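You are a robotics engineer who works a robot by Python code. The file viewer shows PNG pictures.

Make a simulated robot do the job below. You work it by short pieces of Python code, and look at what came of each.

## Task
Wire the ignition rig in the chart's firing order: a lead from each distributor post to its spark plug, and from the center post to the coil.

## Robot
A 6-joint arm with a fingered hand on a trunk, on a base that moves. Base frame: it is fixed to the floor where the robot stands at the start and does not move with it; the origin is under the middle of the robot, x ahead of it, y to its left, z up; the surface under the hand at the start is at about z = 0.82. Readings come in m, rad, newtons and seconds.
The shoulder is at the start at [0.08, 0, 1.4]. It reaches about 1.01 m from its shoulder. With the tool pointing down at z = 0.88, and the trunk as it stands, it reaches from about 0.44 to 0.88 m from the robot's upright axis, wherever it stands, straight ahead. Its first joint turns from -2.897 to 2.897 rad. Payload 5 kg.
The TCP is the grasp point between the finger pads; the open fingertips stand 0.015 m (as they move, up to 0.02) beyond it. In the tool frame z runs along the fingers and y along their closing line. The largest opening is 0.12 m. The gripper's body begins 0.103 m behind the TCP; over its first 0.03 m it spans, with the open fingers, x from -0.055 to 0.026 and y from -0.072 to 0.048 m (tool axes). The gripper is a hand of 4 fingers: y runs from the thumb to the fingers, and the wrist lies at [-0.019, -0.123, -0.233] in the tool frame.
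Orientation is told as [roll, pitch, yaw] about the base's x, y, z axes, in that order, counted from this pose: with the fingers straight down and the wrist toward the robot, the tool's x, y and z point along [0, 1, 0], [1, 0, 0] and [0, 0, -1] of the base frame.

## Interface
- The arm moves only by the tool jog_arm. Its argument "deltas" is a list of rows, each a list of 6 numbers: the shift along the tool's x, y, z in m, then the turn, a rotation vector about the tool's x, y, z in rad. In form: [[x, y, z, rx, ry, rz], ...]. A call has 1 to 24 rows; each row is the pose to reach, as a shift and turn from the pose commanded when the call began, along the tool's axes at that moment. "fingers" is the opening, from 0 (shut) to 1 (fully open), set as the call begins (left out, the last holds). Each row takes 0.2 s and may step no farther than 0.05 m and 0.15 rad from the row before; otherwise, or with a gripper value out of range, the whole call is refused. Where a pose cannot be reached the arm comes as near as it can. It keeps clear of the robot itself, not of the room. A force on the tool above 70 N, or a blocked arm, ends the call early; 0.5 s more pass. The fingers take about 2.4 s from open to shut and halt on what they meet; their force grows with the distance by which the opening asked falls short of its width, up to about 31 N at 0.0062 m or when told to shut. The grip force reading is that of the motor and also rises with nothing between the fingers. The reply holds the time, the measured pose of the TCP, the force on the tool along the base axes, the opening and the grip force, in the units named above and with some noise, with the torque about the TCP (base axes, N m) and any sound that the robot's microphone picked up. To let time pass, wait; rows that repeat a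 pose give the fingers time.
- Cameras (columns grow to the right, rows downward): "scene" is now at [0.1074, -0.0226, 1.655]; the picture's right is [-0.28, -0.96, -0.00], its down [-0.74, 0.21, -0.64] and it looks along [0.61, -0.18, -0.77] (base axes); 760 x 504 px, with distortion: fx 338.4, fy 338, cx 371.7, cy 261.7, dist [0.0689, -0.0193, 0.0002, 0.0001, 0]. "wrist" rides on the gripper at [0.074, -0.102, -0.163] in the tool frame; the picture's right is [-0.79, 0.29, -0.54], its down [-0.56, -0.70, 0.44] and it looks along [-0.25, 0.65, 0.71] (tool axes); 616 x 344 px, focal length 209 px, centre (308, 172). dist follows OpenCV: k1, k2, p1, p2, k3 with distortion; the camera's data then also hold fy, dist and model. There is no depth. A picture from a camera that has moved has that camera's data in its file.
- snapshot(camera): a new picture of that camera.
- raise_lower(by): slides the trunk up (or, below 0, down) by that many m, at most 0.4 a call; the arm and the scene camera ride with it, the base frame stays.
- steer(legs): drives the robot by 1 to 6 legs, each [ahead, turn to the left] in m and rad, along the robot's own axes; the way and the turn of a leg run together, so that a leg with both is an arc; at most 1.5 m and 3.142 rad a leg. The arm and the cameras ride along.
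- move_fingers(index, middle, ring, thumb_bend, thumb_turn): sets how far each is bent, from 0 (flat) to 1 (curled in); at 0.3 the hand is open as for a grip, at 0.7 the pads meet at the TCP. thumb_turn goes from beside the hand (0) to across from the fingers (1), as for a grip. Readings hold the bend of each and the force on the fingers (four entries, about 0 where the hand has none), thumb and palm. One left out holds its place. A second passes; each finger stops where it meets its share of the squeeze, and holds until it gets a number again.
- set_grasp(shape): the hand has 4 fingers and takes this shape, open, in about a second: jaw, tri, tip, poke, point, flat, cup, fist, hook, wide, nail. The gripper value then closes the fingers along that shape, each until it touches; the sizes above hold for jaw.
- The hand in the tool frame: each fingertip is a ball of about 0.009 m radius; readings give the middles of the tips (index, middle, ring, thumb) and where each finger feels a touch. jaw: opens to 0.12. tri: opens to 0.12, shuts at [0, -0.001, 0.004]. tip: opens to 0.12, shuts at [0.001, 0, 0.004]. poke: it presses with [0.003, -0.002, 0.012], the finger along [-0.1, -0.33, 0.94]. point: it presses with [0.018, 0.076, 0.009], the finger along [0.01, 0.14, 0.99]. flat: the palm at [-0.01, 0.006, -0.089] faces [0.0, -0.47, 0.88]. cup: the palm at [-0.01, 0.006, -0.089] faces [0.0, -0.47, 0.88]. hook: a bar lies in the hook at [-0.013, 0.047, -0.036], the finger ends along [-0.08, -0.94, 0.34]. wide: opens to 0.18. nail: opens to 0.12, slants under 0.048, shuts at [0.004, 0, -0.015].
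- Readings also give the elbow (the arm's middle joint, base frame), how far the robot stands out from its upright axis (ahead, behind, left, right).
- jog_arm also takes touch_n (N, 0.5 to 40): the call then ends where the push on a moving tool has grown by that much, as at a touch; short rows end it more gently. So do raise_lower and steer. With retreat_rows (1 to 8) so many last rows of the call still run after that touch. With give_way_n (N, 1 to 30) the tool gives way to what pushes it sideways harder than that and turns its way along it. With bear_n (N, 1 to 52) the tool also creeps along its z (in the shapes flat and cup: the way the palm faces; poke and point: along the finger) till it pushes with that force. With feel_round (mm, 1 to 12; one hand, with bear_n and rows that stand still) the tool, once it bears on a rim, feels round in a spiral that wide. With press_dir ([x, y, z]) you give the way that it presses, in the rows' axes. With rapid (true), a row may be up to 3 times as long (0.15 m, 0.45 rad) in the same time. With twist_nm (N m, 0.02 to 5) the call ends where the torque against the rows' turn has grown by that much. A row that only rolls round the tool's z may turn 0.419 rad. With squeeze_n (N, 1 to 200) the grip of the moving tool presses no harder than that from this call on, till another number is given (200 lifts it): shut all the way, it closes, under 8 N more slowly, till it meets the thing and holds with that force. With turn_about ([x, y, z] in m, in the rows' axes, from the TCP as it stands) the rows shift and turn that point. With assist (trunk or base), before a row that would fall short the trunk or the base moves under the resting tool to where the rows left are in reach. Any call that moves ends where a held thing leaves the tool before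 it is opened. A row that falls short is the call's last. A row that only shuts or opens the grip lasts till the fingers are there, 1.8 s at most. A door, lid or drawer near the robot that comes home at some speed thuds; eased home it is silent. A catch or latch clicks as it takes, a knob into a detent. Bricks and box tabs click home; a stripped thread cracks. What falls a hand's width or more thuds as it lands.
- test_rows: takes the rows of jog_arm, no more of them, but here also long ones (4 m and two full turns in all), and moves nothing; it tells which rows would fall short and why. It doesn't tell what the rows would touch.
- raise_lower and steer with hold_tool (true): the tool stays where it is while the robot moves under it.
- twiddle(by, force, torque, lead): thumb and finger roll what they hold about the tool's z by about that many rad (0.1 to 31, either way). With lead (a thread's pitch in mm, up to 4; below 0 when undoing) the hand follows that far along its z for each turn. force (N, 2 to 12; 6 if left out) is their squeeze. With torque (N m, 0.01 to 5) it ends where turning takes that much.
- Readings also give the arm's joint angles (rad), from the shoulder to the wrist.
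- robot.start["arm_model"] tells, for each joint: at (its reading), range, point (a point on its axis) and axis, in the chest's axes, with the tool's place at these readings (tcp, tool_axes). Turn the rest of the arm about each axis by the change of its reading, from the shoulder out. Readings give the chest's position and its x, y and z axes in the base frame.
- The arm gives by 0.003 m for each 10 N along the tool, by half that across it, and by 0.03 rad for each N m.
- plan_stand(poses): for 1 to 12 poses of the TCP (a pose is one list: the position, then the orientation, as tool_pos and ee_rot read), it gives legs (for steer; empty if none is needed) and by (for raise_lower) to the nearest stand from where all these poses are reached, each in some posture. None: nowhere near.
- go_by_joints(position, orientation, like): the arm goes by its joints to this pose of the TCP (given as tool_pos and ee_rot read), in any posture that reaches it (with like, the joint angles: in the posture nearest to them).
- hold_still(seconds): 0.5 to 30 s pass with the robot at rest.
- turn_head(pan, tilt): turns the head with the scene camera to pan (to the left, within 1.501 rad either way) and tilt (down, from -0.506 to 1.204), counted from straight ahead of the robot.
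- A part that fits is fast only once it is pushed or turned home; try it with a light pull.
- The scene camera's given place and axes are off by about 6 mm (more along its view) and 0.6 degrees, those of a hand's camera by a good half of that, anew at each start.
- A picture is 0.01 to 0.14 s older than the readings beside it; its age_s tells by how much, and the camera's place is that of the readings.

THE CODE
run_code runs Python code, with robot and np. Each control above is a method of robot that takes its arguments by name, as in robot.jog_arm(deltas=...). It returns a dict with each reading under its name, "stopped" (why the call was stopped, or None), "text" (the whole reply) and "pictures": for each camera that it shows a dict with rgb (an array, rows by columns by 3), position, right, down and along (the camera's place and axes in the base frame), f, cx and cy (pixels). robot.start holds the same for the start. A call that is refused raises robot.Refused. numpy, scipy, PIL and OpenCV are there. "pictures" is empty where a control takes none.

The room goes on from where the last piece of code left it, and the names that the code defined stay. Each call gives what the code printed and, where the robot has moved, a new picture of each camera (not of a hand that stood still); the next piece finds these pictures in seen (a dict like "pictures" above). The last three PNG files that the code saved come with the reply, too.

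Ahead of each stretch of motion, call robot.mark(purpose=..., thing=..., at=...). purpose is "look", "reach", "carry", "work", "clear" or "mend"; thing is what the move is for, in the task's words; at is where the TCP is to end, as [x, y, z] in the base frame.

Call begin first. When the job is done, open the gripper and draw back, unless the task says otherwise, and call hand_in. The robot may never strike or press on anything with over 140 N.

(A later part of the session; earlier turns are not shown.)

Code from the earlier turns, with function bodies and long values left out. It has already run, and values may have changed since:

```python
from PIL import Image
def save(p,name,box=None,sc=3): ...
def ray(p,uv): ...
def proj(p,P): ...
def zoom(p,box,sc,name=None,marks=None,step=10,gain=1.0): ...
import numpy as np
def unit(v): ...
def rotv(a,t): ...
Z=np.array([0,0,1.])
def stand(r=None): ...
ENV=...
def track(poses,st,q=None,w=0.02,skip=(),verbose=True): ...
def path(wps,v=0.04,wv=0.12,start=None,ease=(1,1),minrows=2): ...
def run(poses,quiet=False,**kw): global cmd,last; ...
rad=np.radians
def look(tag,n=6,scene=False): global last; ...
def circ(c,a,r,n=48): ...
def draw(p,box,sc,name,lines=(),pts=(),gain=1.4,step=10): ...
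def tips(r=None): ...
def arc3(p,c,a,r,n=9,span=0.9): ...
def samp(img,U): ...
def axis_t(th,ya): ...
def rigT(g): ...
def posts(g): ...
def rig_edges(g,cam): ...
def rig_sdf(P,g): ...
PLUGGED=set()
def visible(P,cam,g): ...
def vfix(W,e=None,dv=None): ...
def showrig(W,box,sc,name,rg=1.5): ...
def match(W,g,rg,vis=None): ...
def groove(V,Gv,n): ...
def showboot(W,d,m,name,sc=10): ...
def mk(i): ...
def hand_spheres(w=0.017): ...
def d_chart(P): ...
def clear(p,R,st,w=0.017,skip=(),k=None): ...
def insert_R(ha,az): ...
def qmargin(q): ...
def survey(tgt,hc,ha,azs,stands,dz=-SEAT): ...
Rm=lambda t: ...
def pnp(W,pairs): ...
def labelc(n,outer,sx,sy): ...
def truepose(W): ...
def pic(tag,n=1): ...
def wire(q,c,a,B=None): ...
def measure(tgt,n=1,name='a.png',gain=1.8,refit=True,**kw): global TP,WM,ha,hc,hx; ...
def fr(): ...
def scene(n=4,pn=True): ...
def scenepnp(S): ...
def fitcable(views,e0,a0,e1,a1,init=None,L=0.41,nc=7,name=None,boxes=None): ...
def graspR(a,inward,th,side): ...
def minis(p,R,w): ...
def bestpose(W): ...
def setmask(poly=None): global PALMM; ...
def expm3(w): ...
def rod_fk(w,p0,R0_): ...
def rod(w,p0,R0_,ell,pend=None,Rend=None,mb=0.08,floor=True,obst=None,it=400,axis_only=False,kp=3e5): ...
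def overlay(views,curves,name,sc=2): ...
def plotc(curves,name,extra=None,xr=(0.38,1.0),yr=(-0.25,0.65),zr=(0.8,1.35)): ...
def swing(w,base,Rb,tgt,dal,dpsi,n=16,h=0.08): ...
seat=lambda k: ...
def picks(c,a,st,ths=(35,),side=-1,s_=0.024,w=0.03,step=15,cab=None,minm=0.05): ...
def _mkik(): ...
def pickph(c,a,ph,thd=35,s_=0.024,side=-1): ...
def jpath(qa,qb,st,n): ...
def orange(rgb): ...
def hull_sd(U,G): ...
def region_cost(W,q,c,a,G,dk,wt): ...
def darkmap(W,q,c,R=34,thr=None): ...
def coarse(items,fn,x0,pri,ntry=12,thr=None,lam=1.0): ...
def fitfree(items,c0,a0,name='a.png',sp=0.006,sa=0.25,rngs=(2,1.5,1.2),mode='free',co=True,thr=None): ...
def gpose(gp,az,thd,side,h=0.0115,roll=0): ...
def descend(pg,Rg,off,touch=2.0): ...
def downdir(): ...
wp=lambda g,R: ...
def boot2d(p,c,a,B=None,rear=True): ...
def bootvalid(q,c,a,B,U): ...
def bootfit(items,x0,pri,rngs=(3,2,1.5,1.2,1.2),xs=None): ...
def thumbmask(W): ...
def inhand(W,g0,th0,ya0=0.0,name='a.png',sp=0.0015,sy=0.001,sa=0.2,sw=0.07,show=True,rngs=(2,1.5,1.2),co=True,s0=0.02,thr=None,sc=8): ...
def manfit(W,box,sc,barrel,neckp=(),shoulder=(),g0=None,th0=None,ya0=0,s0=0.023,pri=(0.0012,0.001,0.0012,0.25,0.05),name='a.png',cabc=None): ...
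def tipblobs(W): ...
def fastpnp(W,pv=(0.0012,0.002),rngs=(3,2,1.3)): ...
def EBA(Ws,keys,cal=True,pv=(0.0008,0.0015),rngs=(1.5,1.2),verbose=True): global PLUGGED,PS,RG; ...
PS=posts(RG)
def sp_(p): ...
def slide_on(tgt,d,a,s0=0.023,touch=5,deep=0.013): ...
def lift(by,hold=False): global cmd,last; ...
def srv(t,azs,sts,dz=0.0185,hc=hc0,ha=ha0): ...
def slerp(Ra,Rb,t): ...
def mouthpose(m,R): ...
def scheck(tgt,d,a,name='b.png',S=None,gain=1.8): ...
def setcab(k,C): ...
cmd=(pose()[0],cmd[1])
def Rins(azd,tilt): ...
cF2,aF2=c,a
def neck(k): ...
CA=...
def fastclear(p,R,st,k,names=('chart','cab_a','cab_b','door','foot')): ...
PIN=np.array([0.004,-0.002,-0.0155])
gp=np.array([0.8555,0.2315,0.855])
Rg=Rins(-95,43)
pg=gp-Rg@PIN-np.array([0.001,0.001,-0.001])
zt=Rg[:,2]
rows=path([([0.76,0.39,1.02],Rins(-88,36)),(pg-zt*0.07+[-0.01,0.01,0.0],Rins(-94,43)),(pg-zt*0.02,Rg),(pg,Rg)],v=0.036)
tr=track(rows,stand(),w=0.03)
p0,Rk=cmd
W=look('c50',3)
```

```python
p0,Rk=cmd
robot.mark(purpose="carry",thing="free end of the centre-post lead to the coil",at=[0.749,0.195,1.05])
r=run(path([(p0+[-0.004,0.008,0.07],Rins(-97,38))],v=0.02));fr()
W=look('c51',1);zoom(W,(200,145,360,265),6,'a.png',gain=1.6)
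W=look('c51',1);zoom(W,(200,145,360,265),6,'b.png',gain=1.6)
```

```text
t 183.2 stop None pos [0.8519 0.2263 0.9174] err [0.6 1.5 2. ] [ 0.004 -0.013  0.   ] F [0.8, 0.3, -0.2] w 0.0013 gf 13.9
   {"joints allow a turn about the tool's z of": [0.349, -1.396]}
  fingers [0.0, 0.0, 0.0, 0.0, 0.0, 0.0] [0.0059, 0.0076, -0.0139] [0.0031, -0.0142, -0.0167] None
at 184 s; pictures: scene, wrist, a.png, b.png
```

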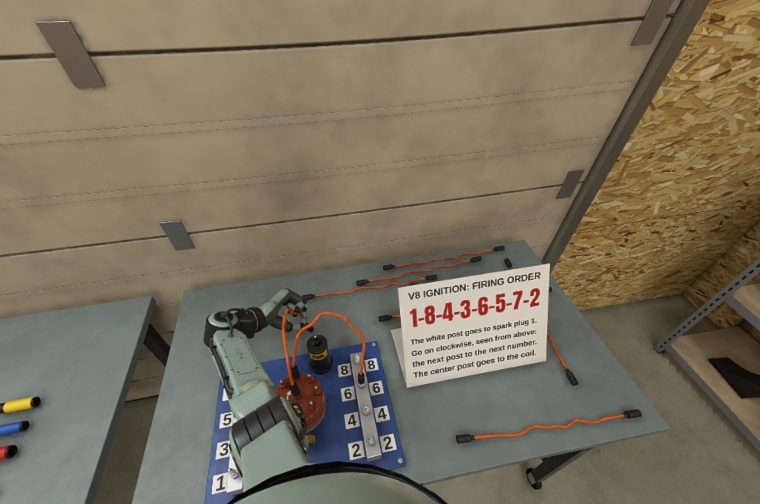

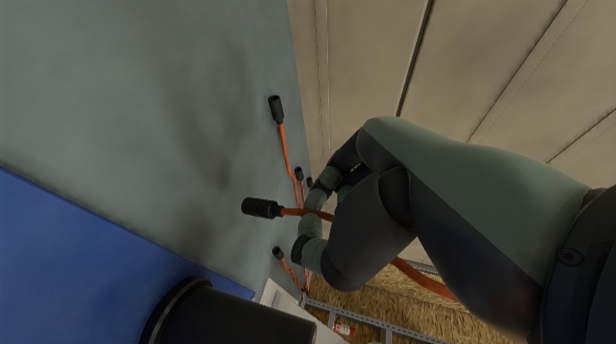

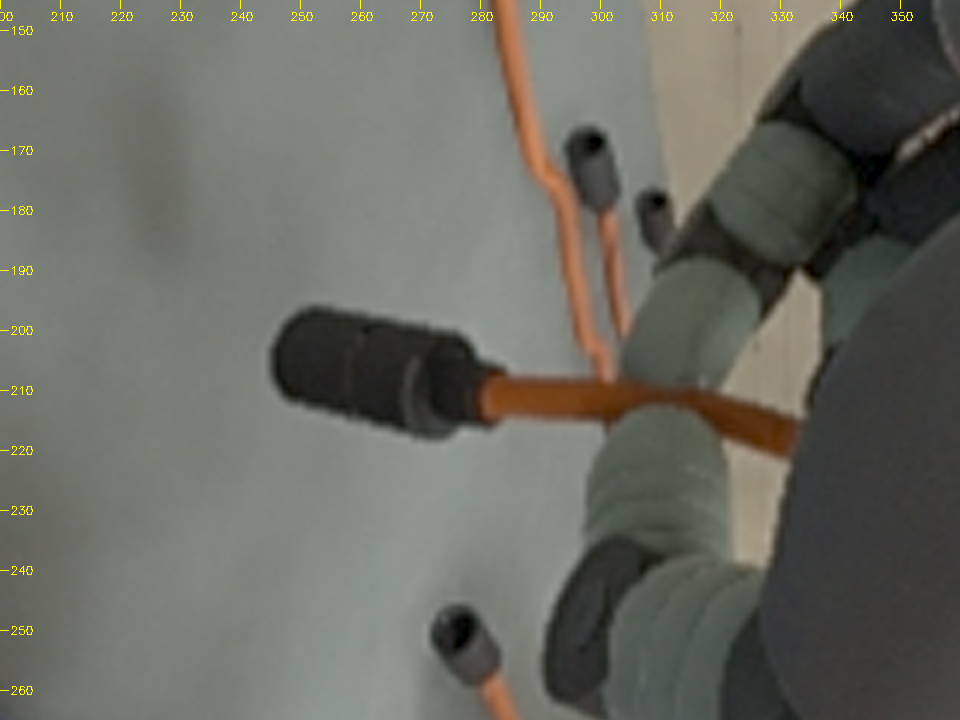

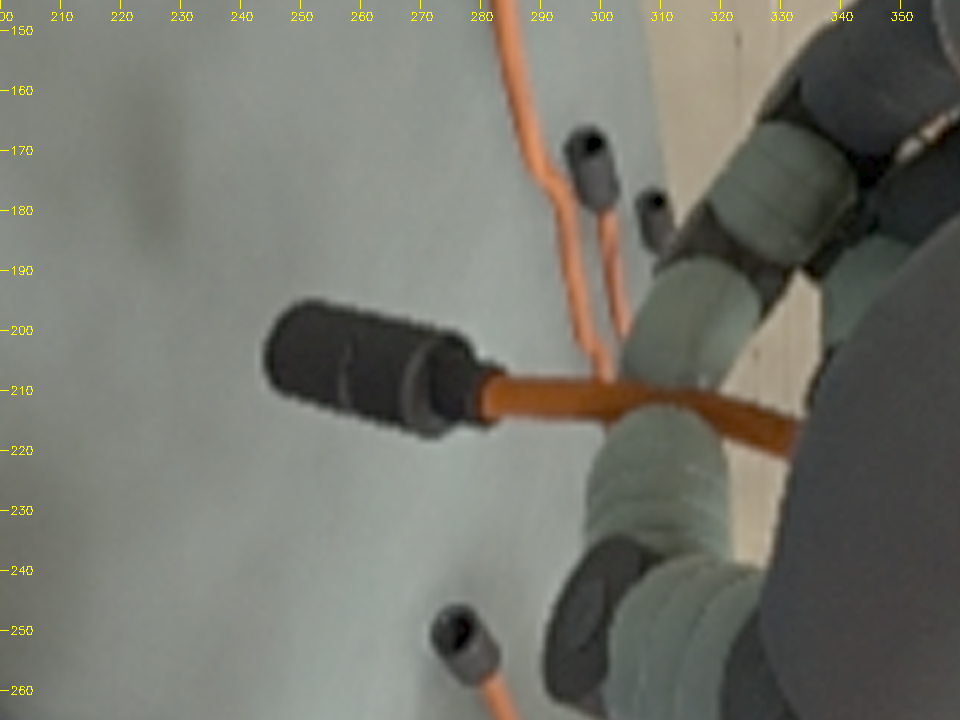

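```python
W=look('c52',3);W52=W;TP,n=bestpose(W);S=scene(3);scenepnp(S)
pin=TP[0]+TP[1]@PIN;q=vfix(W);r_=ray(q,(281,211))[0];Ls=np.linspace(0.15,0.25,200);P=q['position']+Ls[:,None]*r_
print(n,pin,np.round(P[::20],3),np.round(np.linalg.norm(P[::20]-pin,axis=1),3))
i=np.abs(np.linalg.norm(P-pin,axis=1)).argmin();j0=P[i];print(j0)
c,a=fitfree([W],j0-[0,0,0.0423],unit([0.001,0,-1]),name='a.png',sp=0.004,sa=0.03,co=True)
print((c-pin)*1000);draw(S,(285,305,330,350),14,'b.png',pts=[(boot2d(vfix(S),c,a)[0],(0,255,0))])
```

```text
0 [0.851  0.2414 0.9235] [[0.83  0.282 0.909]
 [0.834 0.273 0.906]
 [0.837 0.264 0.903]
 [0.841 0.256 0.899]
 [0.845 0.247 0.896]
 [0.849 0.238 0.893]
 [0.852 0.229 0.89 ]
 [0.856 0.221 0.887]
 [0.86  0.212 0.883]
 [0.864 0.203 0.88 ]] [0.048 0.04  0.034 0.03  0.028 0.031 0.036 0.043 0.051 0.059]
[0.8442 0.2482 0.8967]
boot mouth [0.8472 0.2402 0.8513] axis [-0.0155  0.0115 -0.9998] az 143.4 el -88.9 sd [0.3 0.7 0.4] [1.2 0.6] n [60] rms 0.24
[ -3.7746  -1.1106 -72.1876]
at 187 s; pictures: a.png, b.png
```

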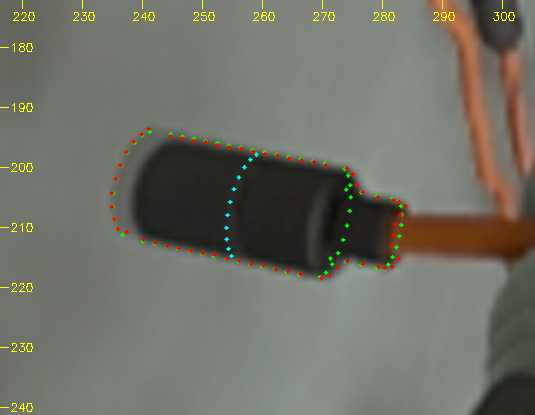

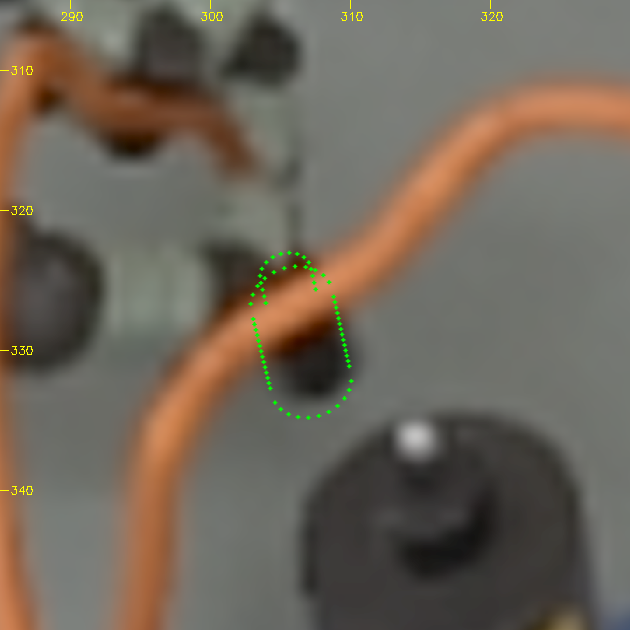

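```python
hm=np.array([-0.003,-0.001,-0.072]);t=PS['coil']
Ri=Rins(-100,35);off=np.array([0.001,0.001,0.001])
def pinpose(g,R): return (np.array(g)-R@PIN,R)
wps=[pinpose([0.835,0.245,0.99],Rins(-98,37)),pinpose([0.795,0.232,1.062],Rins(-99,36)),pinpose(t-hm+[0.004,0.001,0.018]-off,Ri),pinpose(t-hm+[0,0,0.008]-off,Ri)]
rows=path(wps,v=0.017,wv=0.1)
e0=ENV.pop('cab_a');tr=track(rows,stand(),w=0.004)
r=run(rows);fr()
ims=[];Ws=[]
for i in range(8):
    W=look('c53',1);Ws.append(W);ims.append(zoom(W,(205,175,295,225),5,None,gain=1.6))
Image.fromarray(np.vstack([np.hstack(ims[:2]),np.hstack(ims[2:4]),np.hstack(ims[4:6]),np.hstack(ims[6:])])).save('a.png');print([w['rd'].get('text','')[:40] for w in Ws])
```

```text
rows 15 joint margin 0.36 (13, 5) max dq 0.08 end q [-0.47  0.31  0.    1.61 -1.09 -1.64  0.04] 
 clear [(0.0108, 'cab_b', 'thumb', 14), (0.0387, 'rig', 'thumb', 1), (0.098, 'board', 'thumb', 0), (0.0993, 'table', 'index', 0), (0.2154, 'table2', 'cam', 1), (0.2173, 'chart', 'curl', 14)]
t 193.3 stop None pos [0.7489 0.1951 1.0541] err [-1.3  1.2  0.5] [ 0.007 -0.013 -0.   ] F [0.2, 0.6, -0.5] w 0.0012 gf 13.7
   {"joints allow a turn about the tool's z of": [1.047, -1.222]}
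  fingers [0.1, 0.0, 0.1, 0.0, 0.0, 0.1] [0.0059, 0.0076, -0.0139] [0.0031, -0.0142, -0.0167] None
['taken', 'taken', 'taken', 'taken', 'taken', 'taken', 'taken', 'taken']
at 194 s; pictures: scene, wrist, a.png
```

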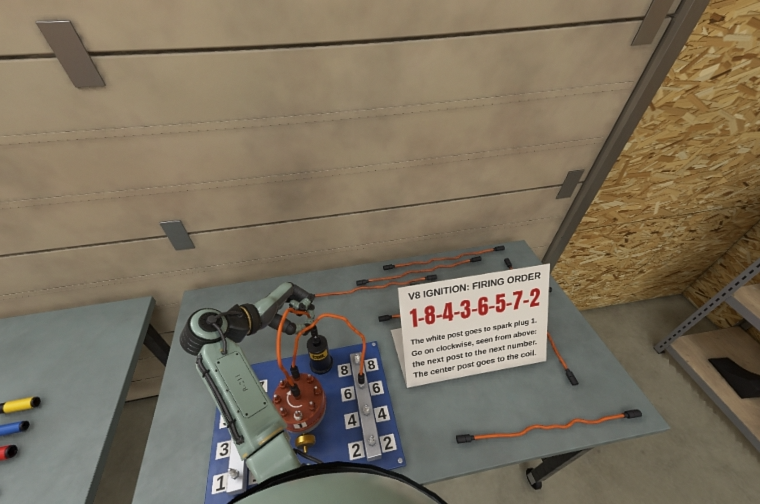

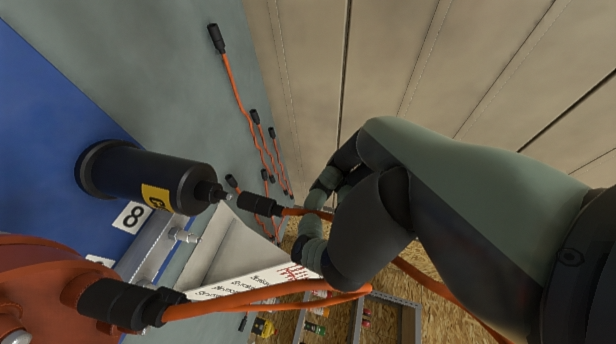

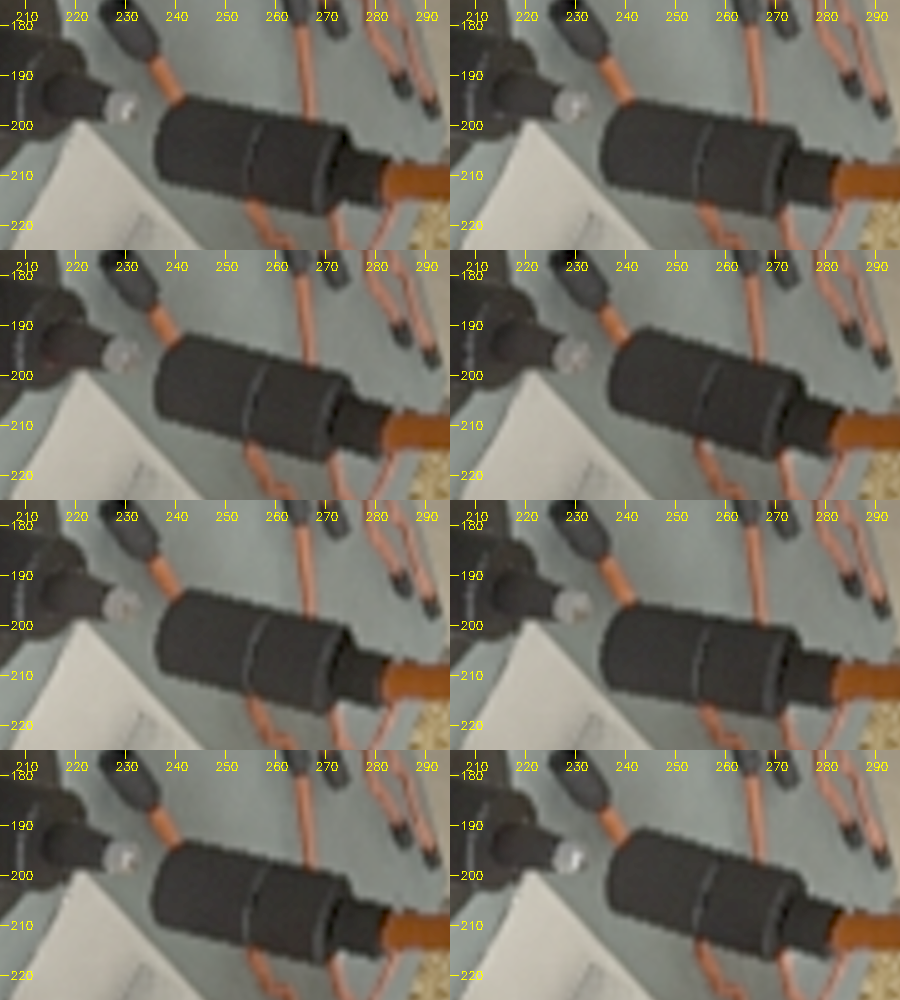

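```python
import io,contextlib
def quietly(f,*a,**k):
    with contextlib.redirect_stdout(io.StringIO()): return f(*a,**k)
Ws=[look('c54',1) for i in range(5)];Ss=[scene(1) for i in range(3)]
Wm=dict(Ws[0]);Wm['rgb']=np.mean([w['rgb'] for w in Ws],0).astype(np.uint8)
print(fastpnp(Wm));TP=truepose(Wm);print((TP[0]-cmd[0])*1000);pin=TP[0]+TP[1]@PIN;J=[]
for w in Ws:
    for k in('position','right','down','along','dv'): w[k]=Wm[k]
    c,a=quietly(fitfree,[w],pin+hm,unit([0.001,0,-1]),name='a.png',sp=0.003,sa=0.08,co=True);J.append(c-a*0.0423-t);print(np.round((c-t)*1000,1),np.round(a,2),np.round(J[-1]*1000,1))
j=np.mean(J,0);print(j*1000,(pin-t)*1000)
Sm=dict(Ss[0]);Sm['rgb']=np.mean([w['rgb'] for w in Ss],0).astype(np.uint8)
S=scheck('coil',j-[0,0,0.0423],unit([0.001,0,-1]),S=Sm)
```

```text
(49, 0.25183927266293926)
[-0.4866  3.1103  4.4915]
[-1.7  0.2 12.5] [ 0.03 -0.04 -1.  ] [-2.9  1.7 54.7]
[-1.7  0.2 12.5] [ 0.03 -0.04 -1.  ] [-2.9  1.8 54.7]
[-1.7  0.2 12.6] [ 0.03 -0.05 -1.  ] [-3.1  2.4 54.8]
[-1.7  0.1 12.5] [ 0.03 -0.05 -1.  ] [-3.1  2.3 54.8]
[-1.7  0.3 12.5] [ 0.03 -0.03 -1.  ] [-2.9  1.7 54.8]
[-2.9554  1.9873 54.7623] [ 1.4721  3.0543 83.6444]
scene pnp (292, 0.13369978544573663)
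at 197 s; pictures: a.png, b.png
```

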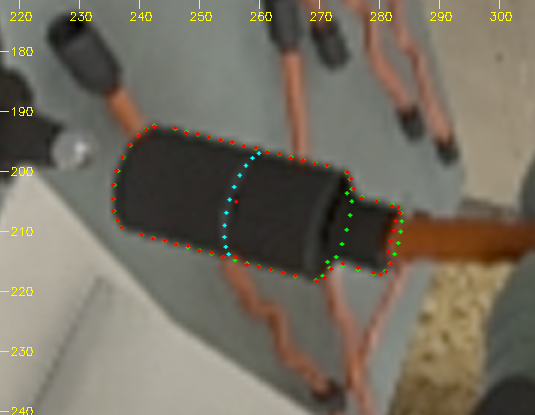

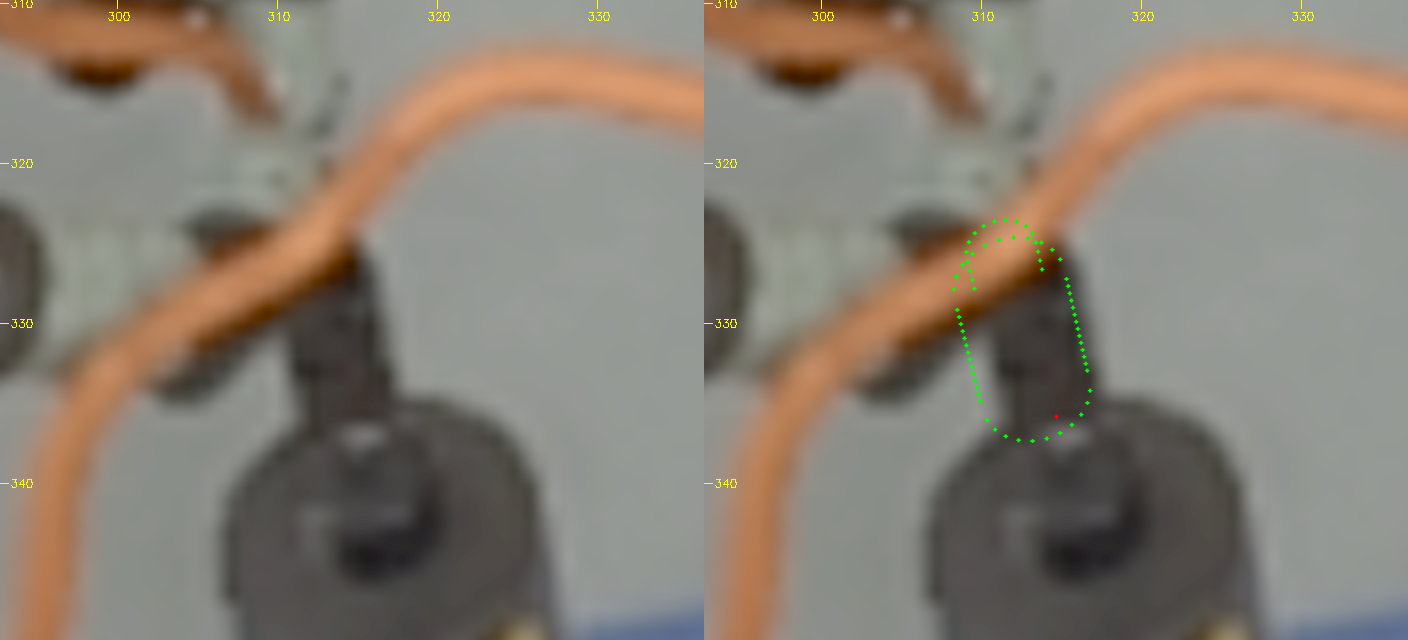

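```python
q=vfix(Wm);print(proj(q,t),proj(q,t-[0,0,0.002]),proj(vfix(Sm),t))
draw(Wm,(205,175,295,225),12,'a.png',lines=[(proj(q,[t+[0,0,0.06],t-[0,0,0.03]]),(255,0,255)),(proj(q,circ(t,Z,0.003)),(0,255,0))],gain=1.6)
```

```text
[230.5187 196.9463] [228.7216 196.5186] [314.6729 335.8084]
at 197 s; pictures: a.png
```

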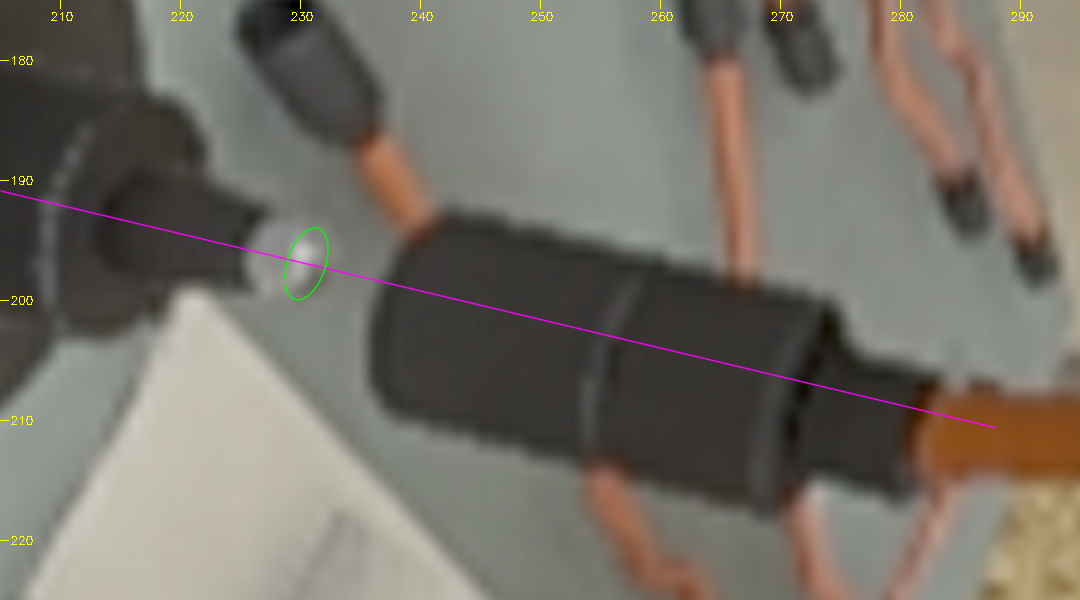

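```python
p0,Rk=cmd
robot.mark(purpose="work",thing="lead boot onto the coil",at=list(map(float,p0-[0,0,0.06])))
zs=[0.002,0.005,0.008,0.011,0.014,0.017,0.020,0.0225]
r=run([(p0+[0.0019*min(1,z/0.008),0,-z],Rk) for z in zs],touch_n=3);fr()
W=look('c55',2);W55=W;print(fastpnp(W));TP=truepose(W);pin=TP[0]+TP[1]@PIN;print((pin-t)*1000)
c,a=fitfree([W],t-[0,0,0.009],unit([0.001,0,-1]),name='a.png',sp=0.002,sa=0.1,co=True);print((c-t)*1000)
```

```text
t 198.9 stop stopped in row 8: the force on the tool changed by as much as was asked; the commanded pose now lies on the row's line, as far along as the tool got pos [0.7512 0.1942 1.0347] err [0. 0. 0.] [ 0.011 -0.014 -0.   ] F [-0.3, 0.0, 1.8] w 0.0012 gf 14.0
   {"joints allow a turn about the tool's z of": [1.047, -1.396], 'stopped in row 8': "the force on the tool changed by as much as was asked; the commanded pose now lies on the row's line, as far along as the tool got"}
  fingers [0.0, 0.1, 0.0, 0.1, 0.0, 0.0] [0.0059, 0.0076, -0.0139] [0.0031, -0.0142, -0.0167] None
(37, 0.2128711897910484)
[ 3.0045  2.158  61.1812]
boot mouth [0.7468 0.2141 0.9694] axis [ 0.0313  0.1454 -0.9889] az 77.9 el -81.4 sd [0.3 1.  0.3] [3.4 1.1] n [42] rms 0.24
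[ -2.0257   5.0659 -10.7759]
at 199 s; pictures: scene, wrist, a.png
```

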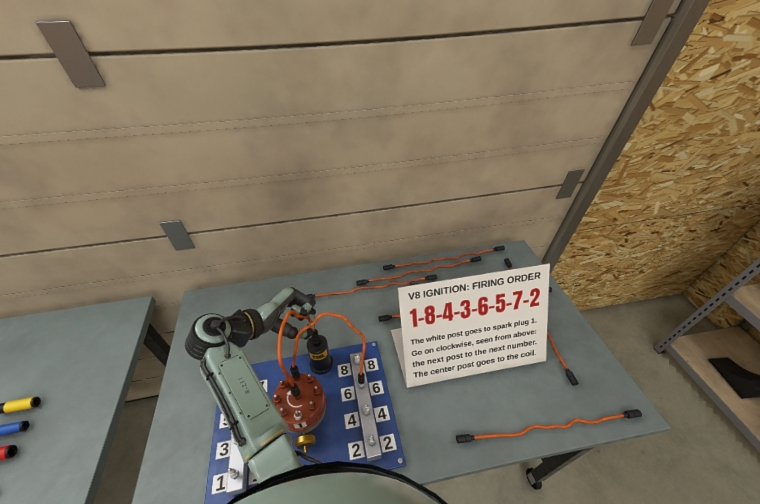

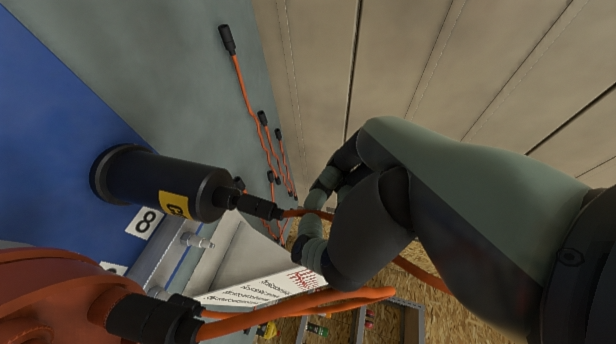

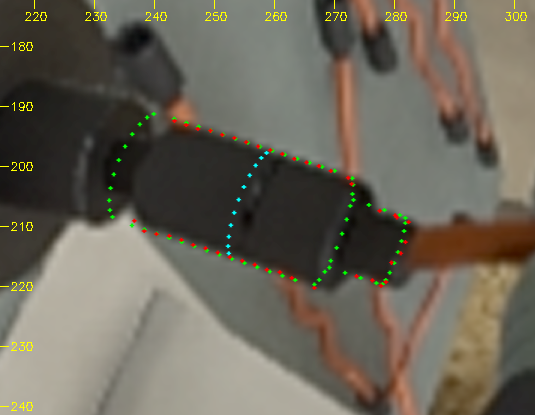

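```python
p0,Rk=cmd;R1=Rins(-100,24);g0=p0+Rk@PIN;g1=g0+[-0.0035,-0.0008,-0.031]
rows=[cmd]+path([pinpose(g1,R1)],v=0.009,wv=0.06)
r=run(rows,fingers=0.15);fr()
W=look('c56',2);W56=W;print(fastpnp(W));TP=truepose(W);pin=TP[0]+TP[1]@PIN;print((pin-t)*1000)
q=vfix(W);draw(W,(245,170,345,240),10,'a.png',lines=[(proj(q,[t+[0,0,0.04],t-[0,0,0.03]]),(255,0,255))],pts=[(boot2d(q,t-[0,0,0.009],unit([.001,0,-1]))[0],(0,255,0))],gain=1.8)
```

```text
t 201.4 stop None pos [0.7486 0.1923 1.0064] err [ 1.  -0.3 -0.3] [ 0.012 -0.011 -0.001] F [0.6, 0.2, -0.2] w 0.0195 gf 0.1
   {'touch': [[0.006, 0.0109, -0.0199], None, None, None], "joints allow a turn about the tool's z of": [1.047, -1.745]}
  fingers [0.3, 0.0, 0.1, 0.1, 0.0, 0.0] [0.0039, 0.018, -0.0147] [0.0023, -0.0202, -0.0165] [[0.006, 0.0109, -0.0199], None, None, None]
(38, 0.10657023703740134)
[ 0.3802  1.9073 30.8806]
at 202 s; pictures: scene, wrist, a.png
```

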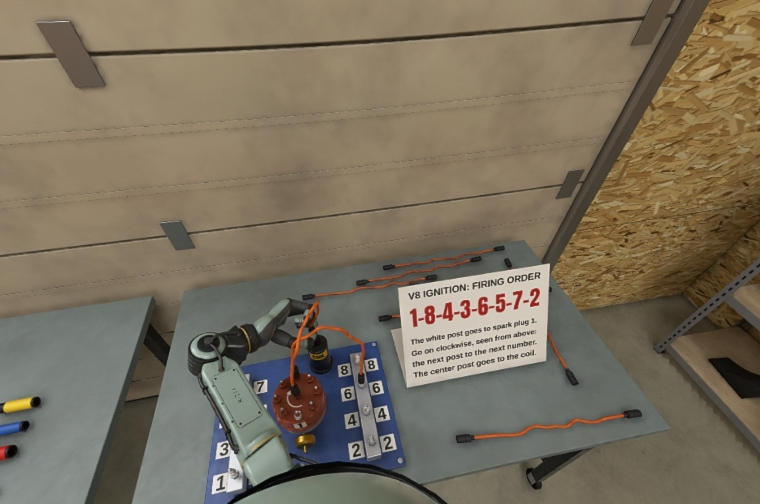

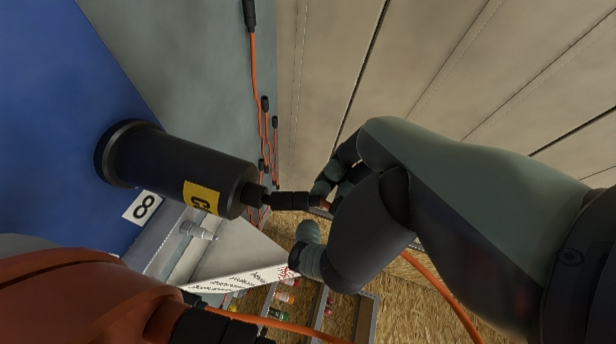

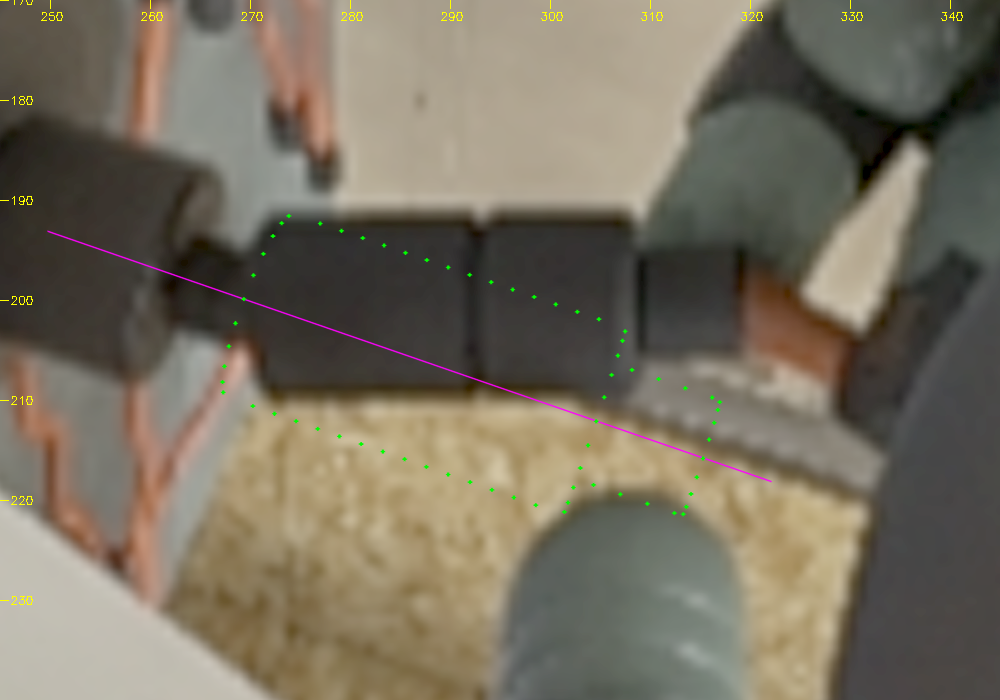

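```python
W=look('c57',4);W57=W;print(fastpnp(W));TP=truepose(W);pin=TP[0]+TP[1]@PIN;S=scene();scenepnp(S)
a0=unit(-(TP[0]+TP[1]@np.array([0.004,0.006,-0.023])-t));print(a0)
c,a=fitfree([W],t+a0*0.007,a0,name='a.png',sp=0.0012,sa=0.12,co=False);print((c-t)*1000,'tip offset from axis',np.cross(t-c,a)*1000)
nk=c-a*0.038;print('neck in tool',(TP[1].T@(nk-TP[0]))*1000,'world',(nk-t)*1000,(pin-t)*1000)
S=scheck('coil',c-t,a,S=S)
```

```text
(38, 0.1261782501925416)
[-0.2624 -0.2024 -0.9435]
boot mouth [0.749  0.2097 0.9728] axis [-0.2683 -0.2067 -0.9409] az -142.4 el -70.2 sd [0.2 0.5 0.1] [0.7 0.3] n [55] rms 0.15
[ 0.1163  0.6746 -7.4233] tip offset from axis [ 2.1689 -2.1012 -0.157 ]
neck in tool [  9.79     6.5551 -21.8032] world [10.3121  8.5283 28.3309] [ 0.4448  1.9974 30.8664]
scene pnp (301, 0.13462095446172795)
at 202 s; pictures: a.png, b.png
```

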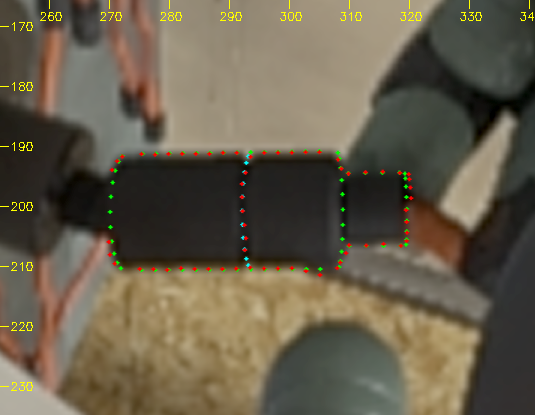

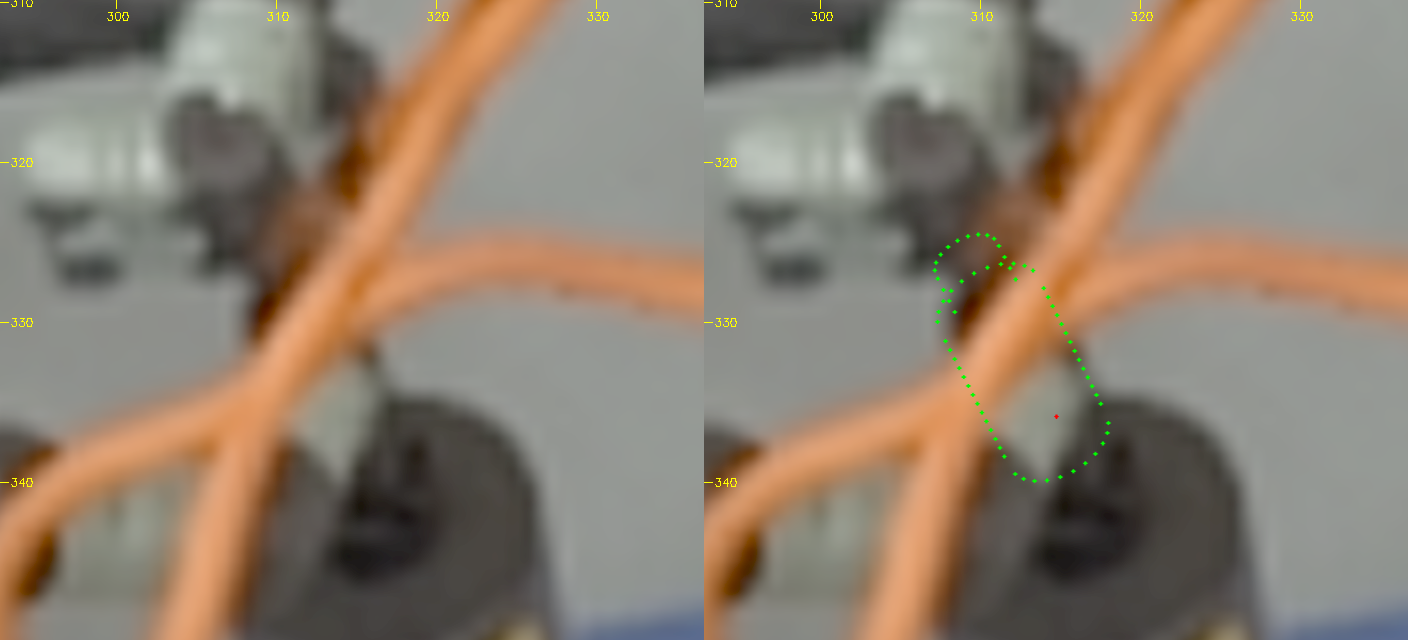

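```python
p0,Rk=cmd;p1=p0+[0.006,0.0055,-0.0015]
r=run([(p0+[0.004,0.002,0],Rk),(p1,Rk)],quiet=True)
r=run([cmd]*5,fingers=0,squeeze_n=12);fr()
W=look('c58',2);print(fastpnp(W));TP=truepose(W);pin=TP[0]+TP[1]@PIN
c,a=fitfree([W],c,a,name='a.png',sp=0.0012,sa=0.12,co=False);print((c-t)*1000)
nk=c-a*0.038;print('neck in tool',(TP[1].T@(nk-TP[0]))*1000,'world',(nk-t)*1000,(pin-t)*1000)
```

```text
t 204.9 stop None pos [0.7548 0.1978 1.0041] err [ 1.2 -0.3 -1.1] [ 0.013 -0.011 -0.001] F [-1.8, -0.9, 2.7] w 0.0045 gf 12.1
   {'mean force': [-0.7, -0.14, 1.67], 'touch': [[0.0065, 0.0033, -0.0179], None, None, [0.0056, -0.0093, -0.0144]], "joints allow a turn about the tool's z of": [0.873, -2.094]}
  fingers [7.3, 0.0, 0.0, 0.0, 9.4, 0.0] [0.0049, 0.0091, -0.0154] [0.0008, -0.0142, -0.0168] [[0.0065, 0.0033, -0.0179], None, None, [0.0056, -0.0093, -0.0144]]
(38, 0.13042169222093594)
boot mouth [0.7483 0.2103 0.972 ] axis [-0.2699 -0.1839 -0.9451] az -145.7 el -70.9 sd [0.2 0.5 0.1] [2.4 0.7] n [46] rms 0.14
[-0.5692  1.32   -8.176 ]
neck in tool [  6.3734  -0.1539 -15.9846] world [ 9.6884  8.309  27.7396] [ 7.6029  7.2225 29.6752]
at 205 s; pictures: scene, wrist, a.png
```

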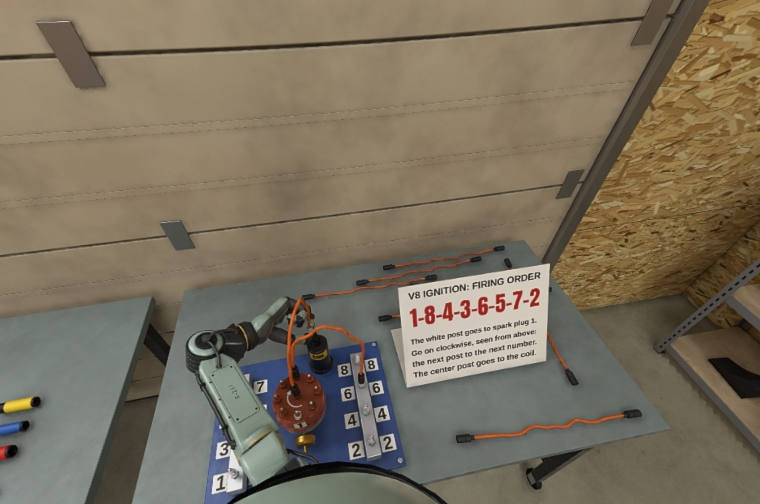

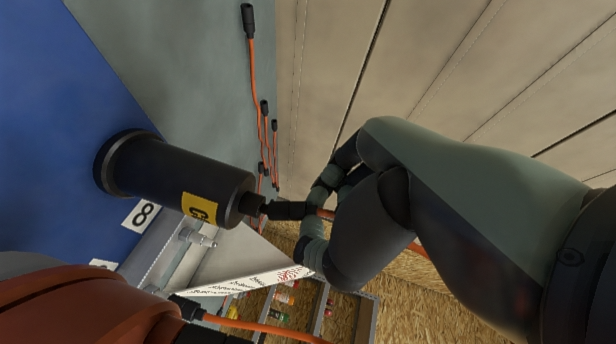

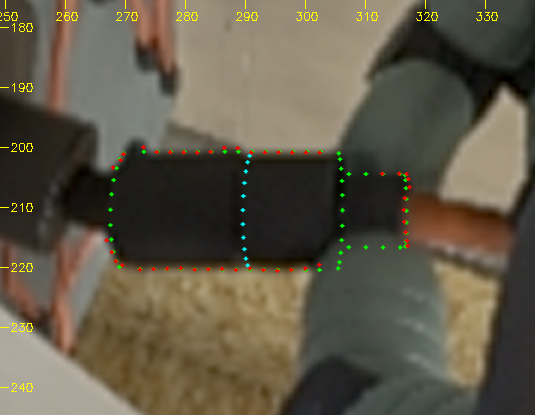

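```python
p0,Rk=cmd;g0=p0+Rk@PIN;R1=rotv(unit(np.cross(a,-Z)),rad(7))@Rk;dl=np.array([-0.0105,-0.0072,0])
rows=[pinpose(g0+dl*f+[0,0,z],slerp(Rk,R1,f)) for f,z in((0.35,0.0005),(0.7,0.0005),(1,0))]
r=run(rows);fr()
W=look('c59',2);print(fastpnp(W));TP=truepose(W);pin=TP[0]+TP[1]@PIN
c,a=fitfree([W],t-[0,0,0.009],unit([-0.02,0,-1]),name='a.png',sp=0.0012,sa=0.1,co=False);print((c-t)*1000)
nk=c-a*0.038;print('neck in tool',(TP[1].T@(nk-TP[0]))*1000,'world',(nk-t)*1000,(pin-t)*1000)
if a[2]<-0.99:
    p0,Rk=cmd
    r=run([(p0-[0,0,z],Rk) for z in(0.003,0.006,0.009,0.012,0.014,0.014)],touch_n=19,squeeze_n=14);fr();print(r.get('heard'))
    W=look('c60',2);print(fastpnp(W));c,a=fitfree([W],t-[0,0,0.015],unit([-0.02,0,-1]),name='b.png',sp=0.0012,sa=0.1,co=False);print((c-t)*1000)
```

```text
t 206.0 stop None pos [0.7449 0.1927 1.005 ] err [1.5 1.6 1. ] [ 0.009 -0.023 -0.002] F [2.5, -0.1, 5.5] w 0.0045 gf 11.7
   {'touch': [[0.0094, 0.0053, -0.0162], None, None, [0.004, -0.0064, -0.0184]], "joints allow a turn about the tool's z of": [1.047, -1.745]}
  fingers [11.6, 0.0, 0.0, 0.0, 7.9, 0.1] [0.0049, 0.0091, -0.0154] [0.0021, -0.0132, -0.0172] [[0.0094, 0.0053, -0.0162], None, None, [0.004, -0.0064, -0.0184]]
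(37, 0.18192329131347634)
boot mouth [0.7492 0.2082 0.9707] axis [ 0.0354 -0.1434 -0.989 ] az -76.1 el -81.5 sd [0.2 0.5 0.1] [0.8 0.4] n [49] rms 0.13
[ 0.3029 -0.8071 -9.4651]
neck in tool [  8.0598  -0.2274 -17.0409] world [-1.0416  4.6413 28.1182] [-3.6579  1.7102 30.6798]
at 206 s; pictures: scene, wrist, a.png
```

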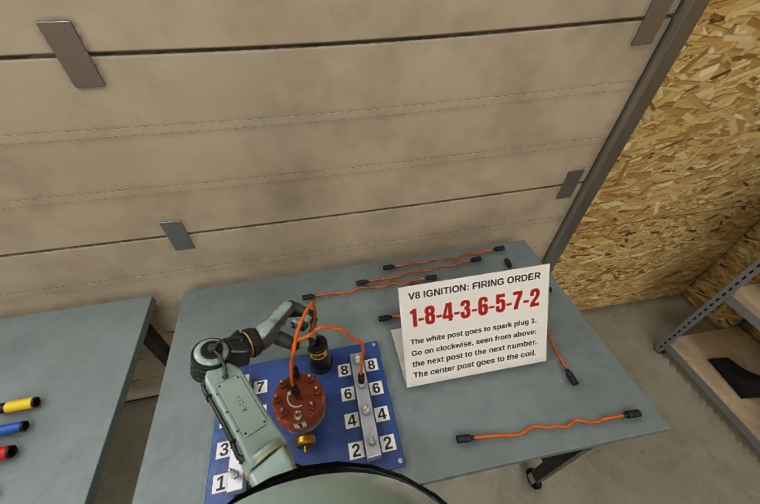

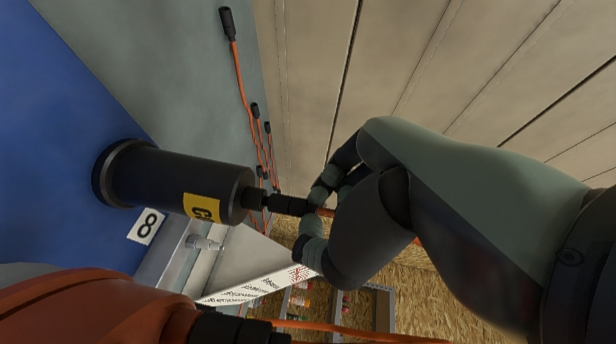

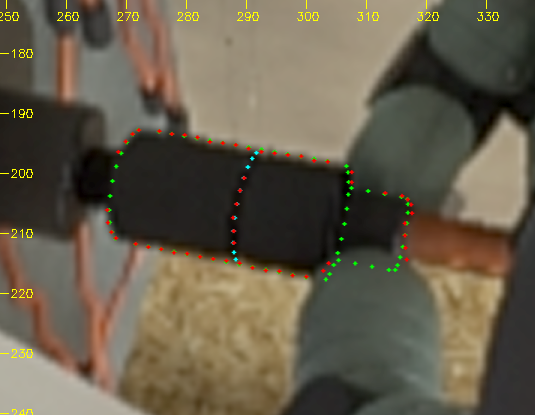

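```python
p0,Rk=cmd;dl=np.array([0.0,-0.0055,0])
r=run([(p0-[0,0,z]+dl*f,Rk) for z,f in((0.001,0.6),(0.004,0.85),(0.007,1),(0.010,1),(0.012,1),(0.012,1))],touch_n=16,squeeze_n=14);fr();print(r.get('heard'))
W=look('c60',2);print(fastpnp(W));c,a=fitfree([W],t-[0,0,0.015],unit([-0.02,0,-1]),name='b.png',sp=0.0012,sa=0.1,co=False);print((c-t)*1000)
```

```text
t 207.3 stop None pos [0.7458 0.1883 0.9979] err [2.4 2.7 5.9] [ 0.012 -0.027 -0.002] F [3.3, -1.3, 15.6] w 0.0046 gf 14.3
   {'touch': [[0.0098, 0.0053, -0.0158], None, None, [0.0045, -0.006, -0.018]], "joints allow a turn about the tool's z of": [1.047, -1.92], 'heard': 'snap'}
  fingers [18.0, 0.0, 0.0, 0.0, 10.4, 0.1] [0.0066, 0.0086, -0.0158] [0.0017, -0.0113, -0.0181] [[0.0098, 0.0053, -0.0158], None, None, [0.0045, -0.006, -0.018]]
snap
(39, 0.2556560394768745)
boot mouth [0.7477 0.2081 0.9653] axis [-0.0386  0.0475 -0.9981] az 129.1 el -86.5 sd [0.3 0.7 0.2] [3.7 1.6] n [39] rms 0.19
[ -1.1572  -0.8491 -14.9079]
at 207 s; pictures: scene, wrist, b.png
```

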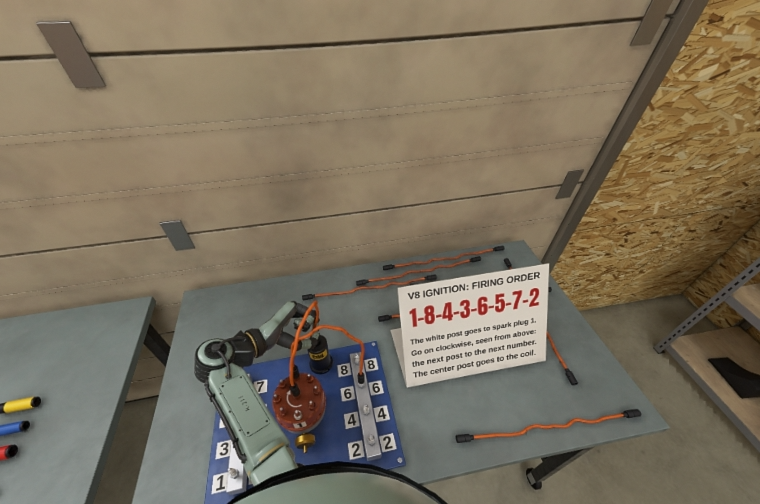

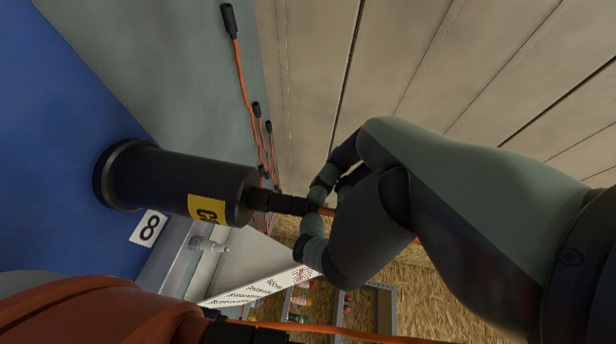

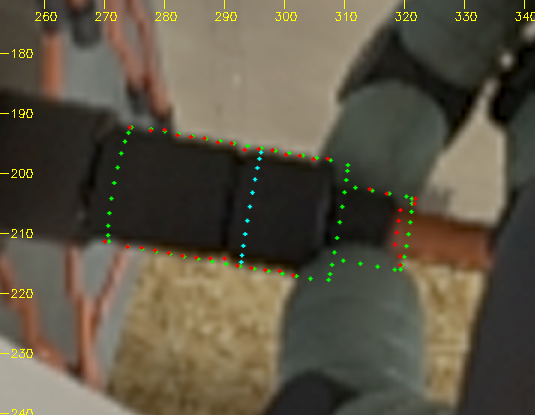

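```python
PLUGGED.add('coil')
p0,Rk=cmd;zt=Rk[:,2]
robot.mark(purpose="clear",thing="lead on the coil",at=[0.70,0.38,1.10])
s0_=(p0+[0.002,0.003,0.007],Rk)
rows=[(p0+[0.001,0.002,0.005],Rk),s0_]+path([(s0_[0]-zt*0.03+[0,0,0.003],Rk),(s0_[0]-zt*0.09+[0,0,0.005],Rins(-97,26)),([0.72,0.39,1.09],Rins(-80,28))],start=s0_,v=0.03)
tr=track(rows,stand(),w=0.022)
r=run(rows,fingers=0.22);fr()
W=look('r61',3);W61=W;print(bestpose(W)[1]);S=scene();scenepnp(S);S61=S;save(S,'b.png',box=(200,270,420,440),sc=6);save(W,'a.png',sc=2)
```

```text
rows 12 joint margin 0.31 (8, 5) max dq 0.07 end q [-0.86  0.39  0.    1.53 -1.2  -1.67 -0.02] 
 clear [(0.0037, 'rig', 'itip', 0), (0.0186, 'cab_b', 'thumb', 4), (0.155, 'board', 'cam', 0), (0.1617, 'table', 'cam', 0), (0.1638, 'table2', 'cam', 11), (0.2118, 'chart', 'itip', 0)]
t 210.2 stop None pos [0.7186 0.389  1.0892] err [-1.4 -1.  -0.8] [ 0.003 -0.012 -0.004] F [-0.2, 0.3, 0.1] w 0.0269 gf 0.0
   {"joints allow a turn about the tool's z of": [1.047, -1.222]}
  fingers [0.0, 0.0, 0.0, 0.0, 0.0, 0.0] [0.0043, 0.0236, -0.0147] [0.0028, -0.0237, -0.0164] None
120
at 210 s; pictures: scene, wrist, b.png, a.png
```

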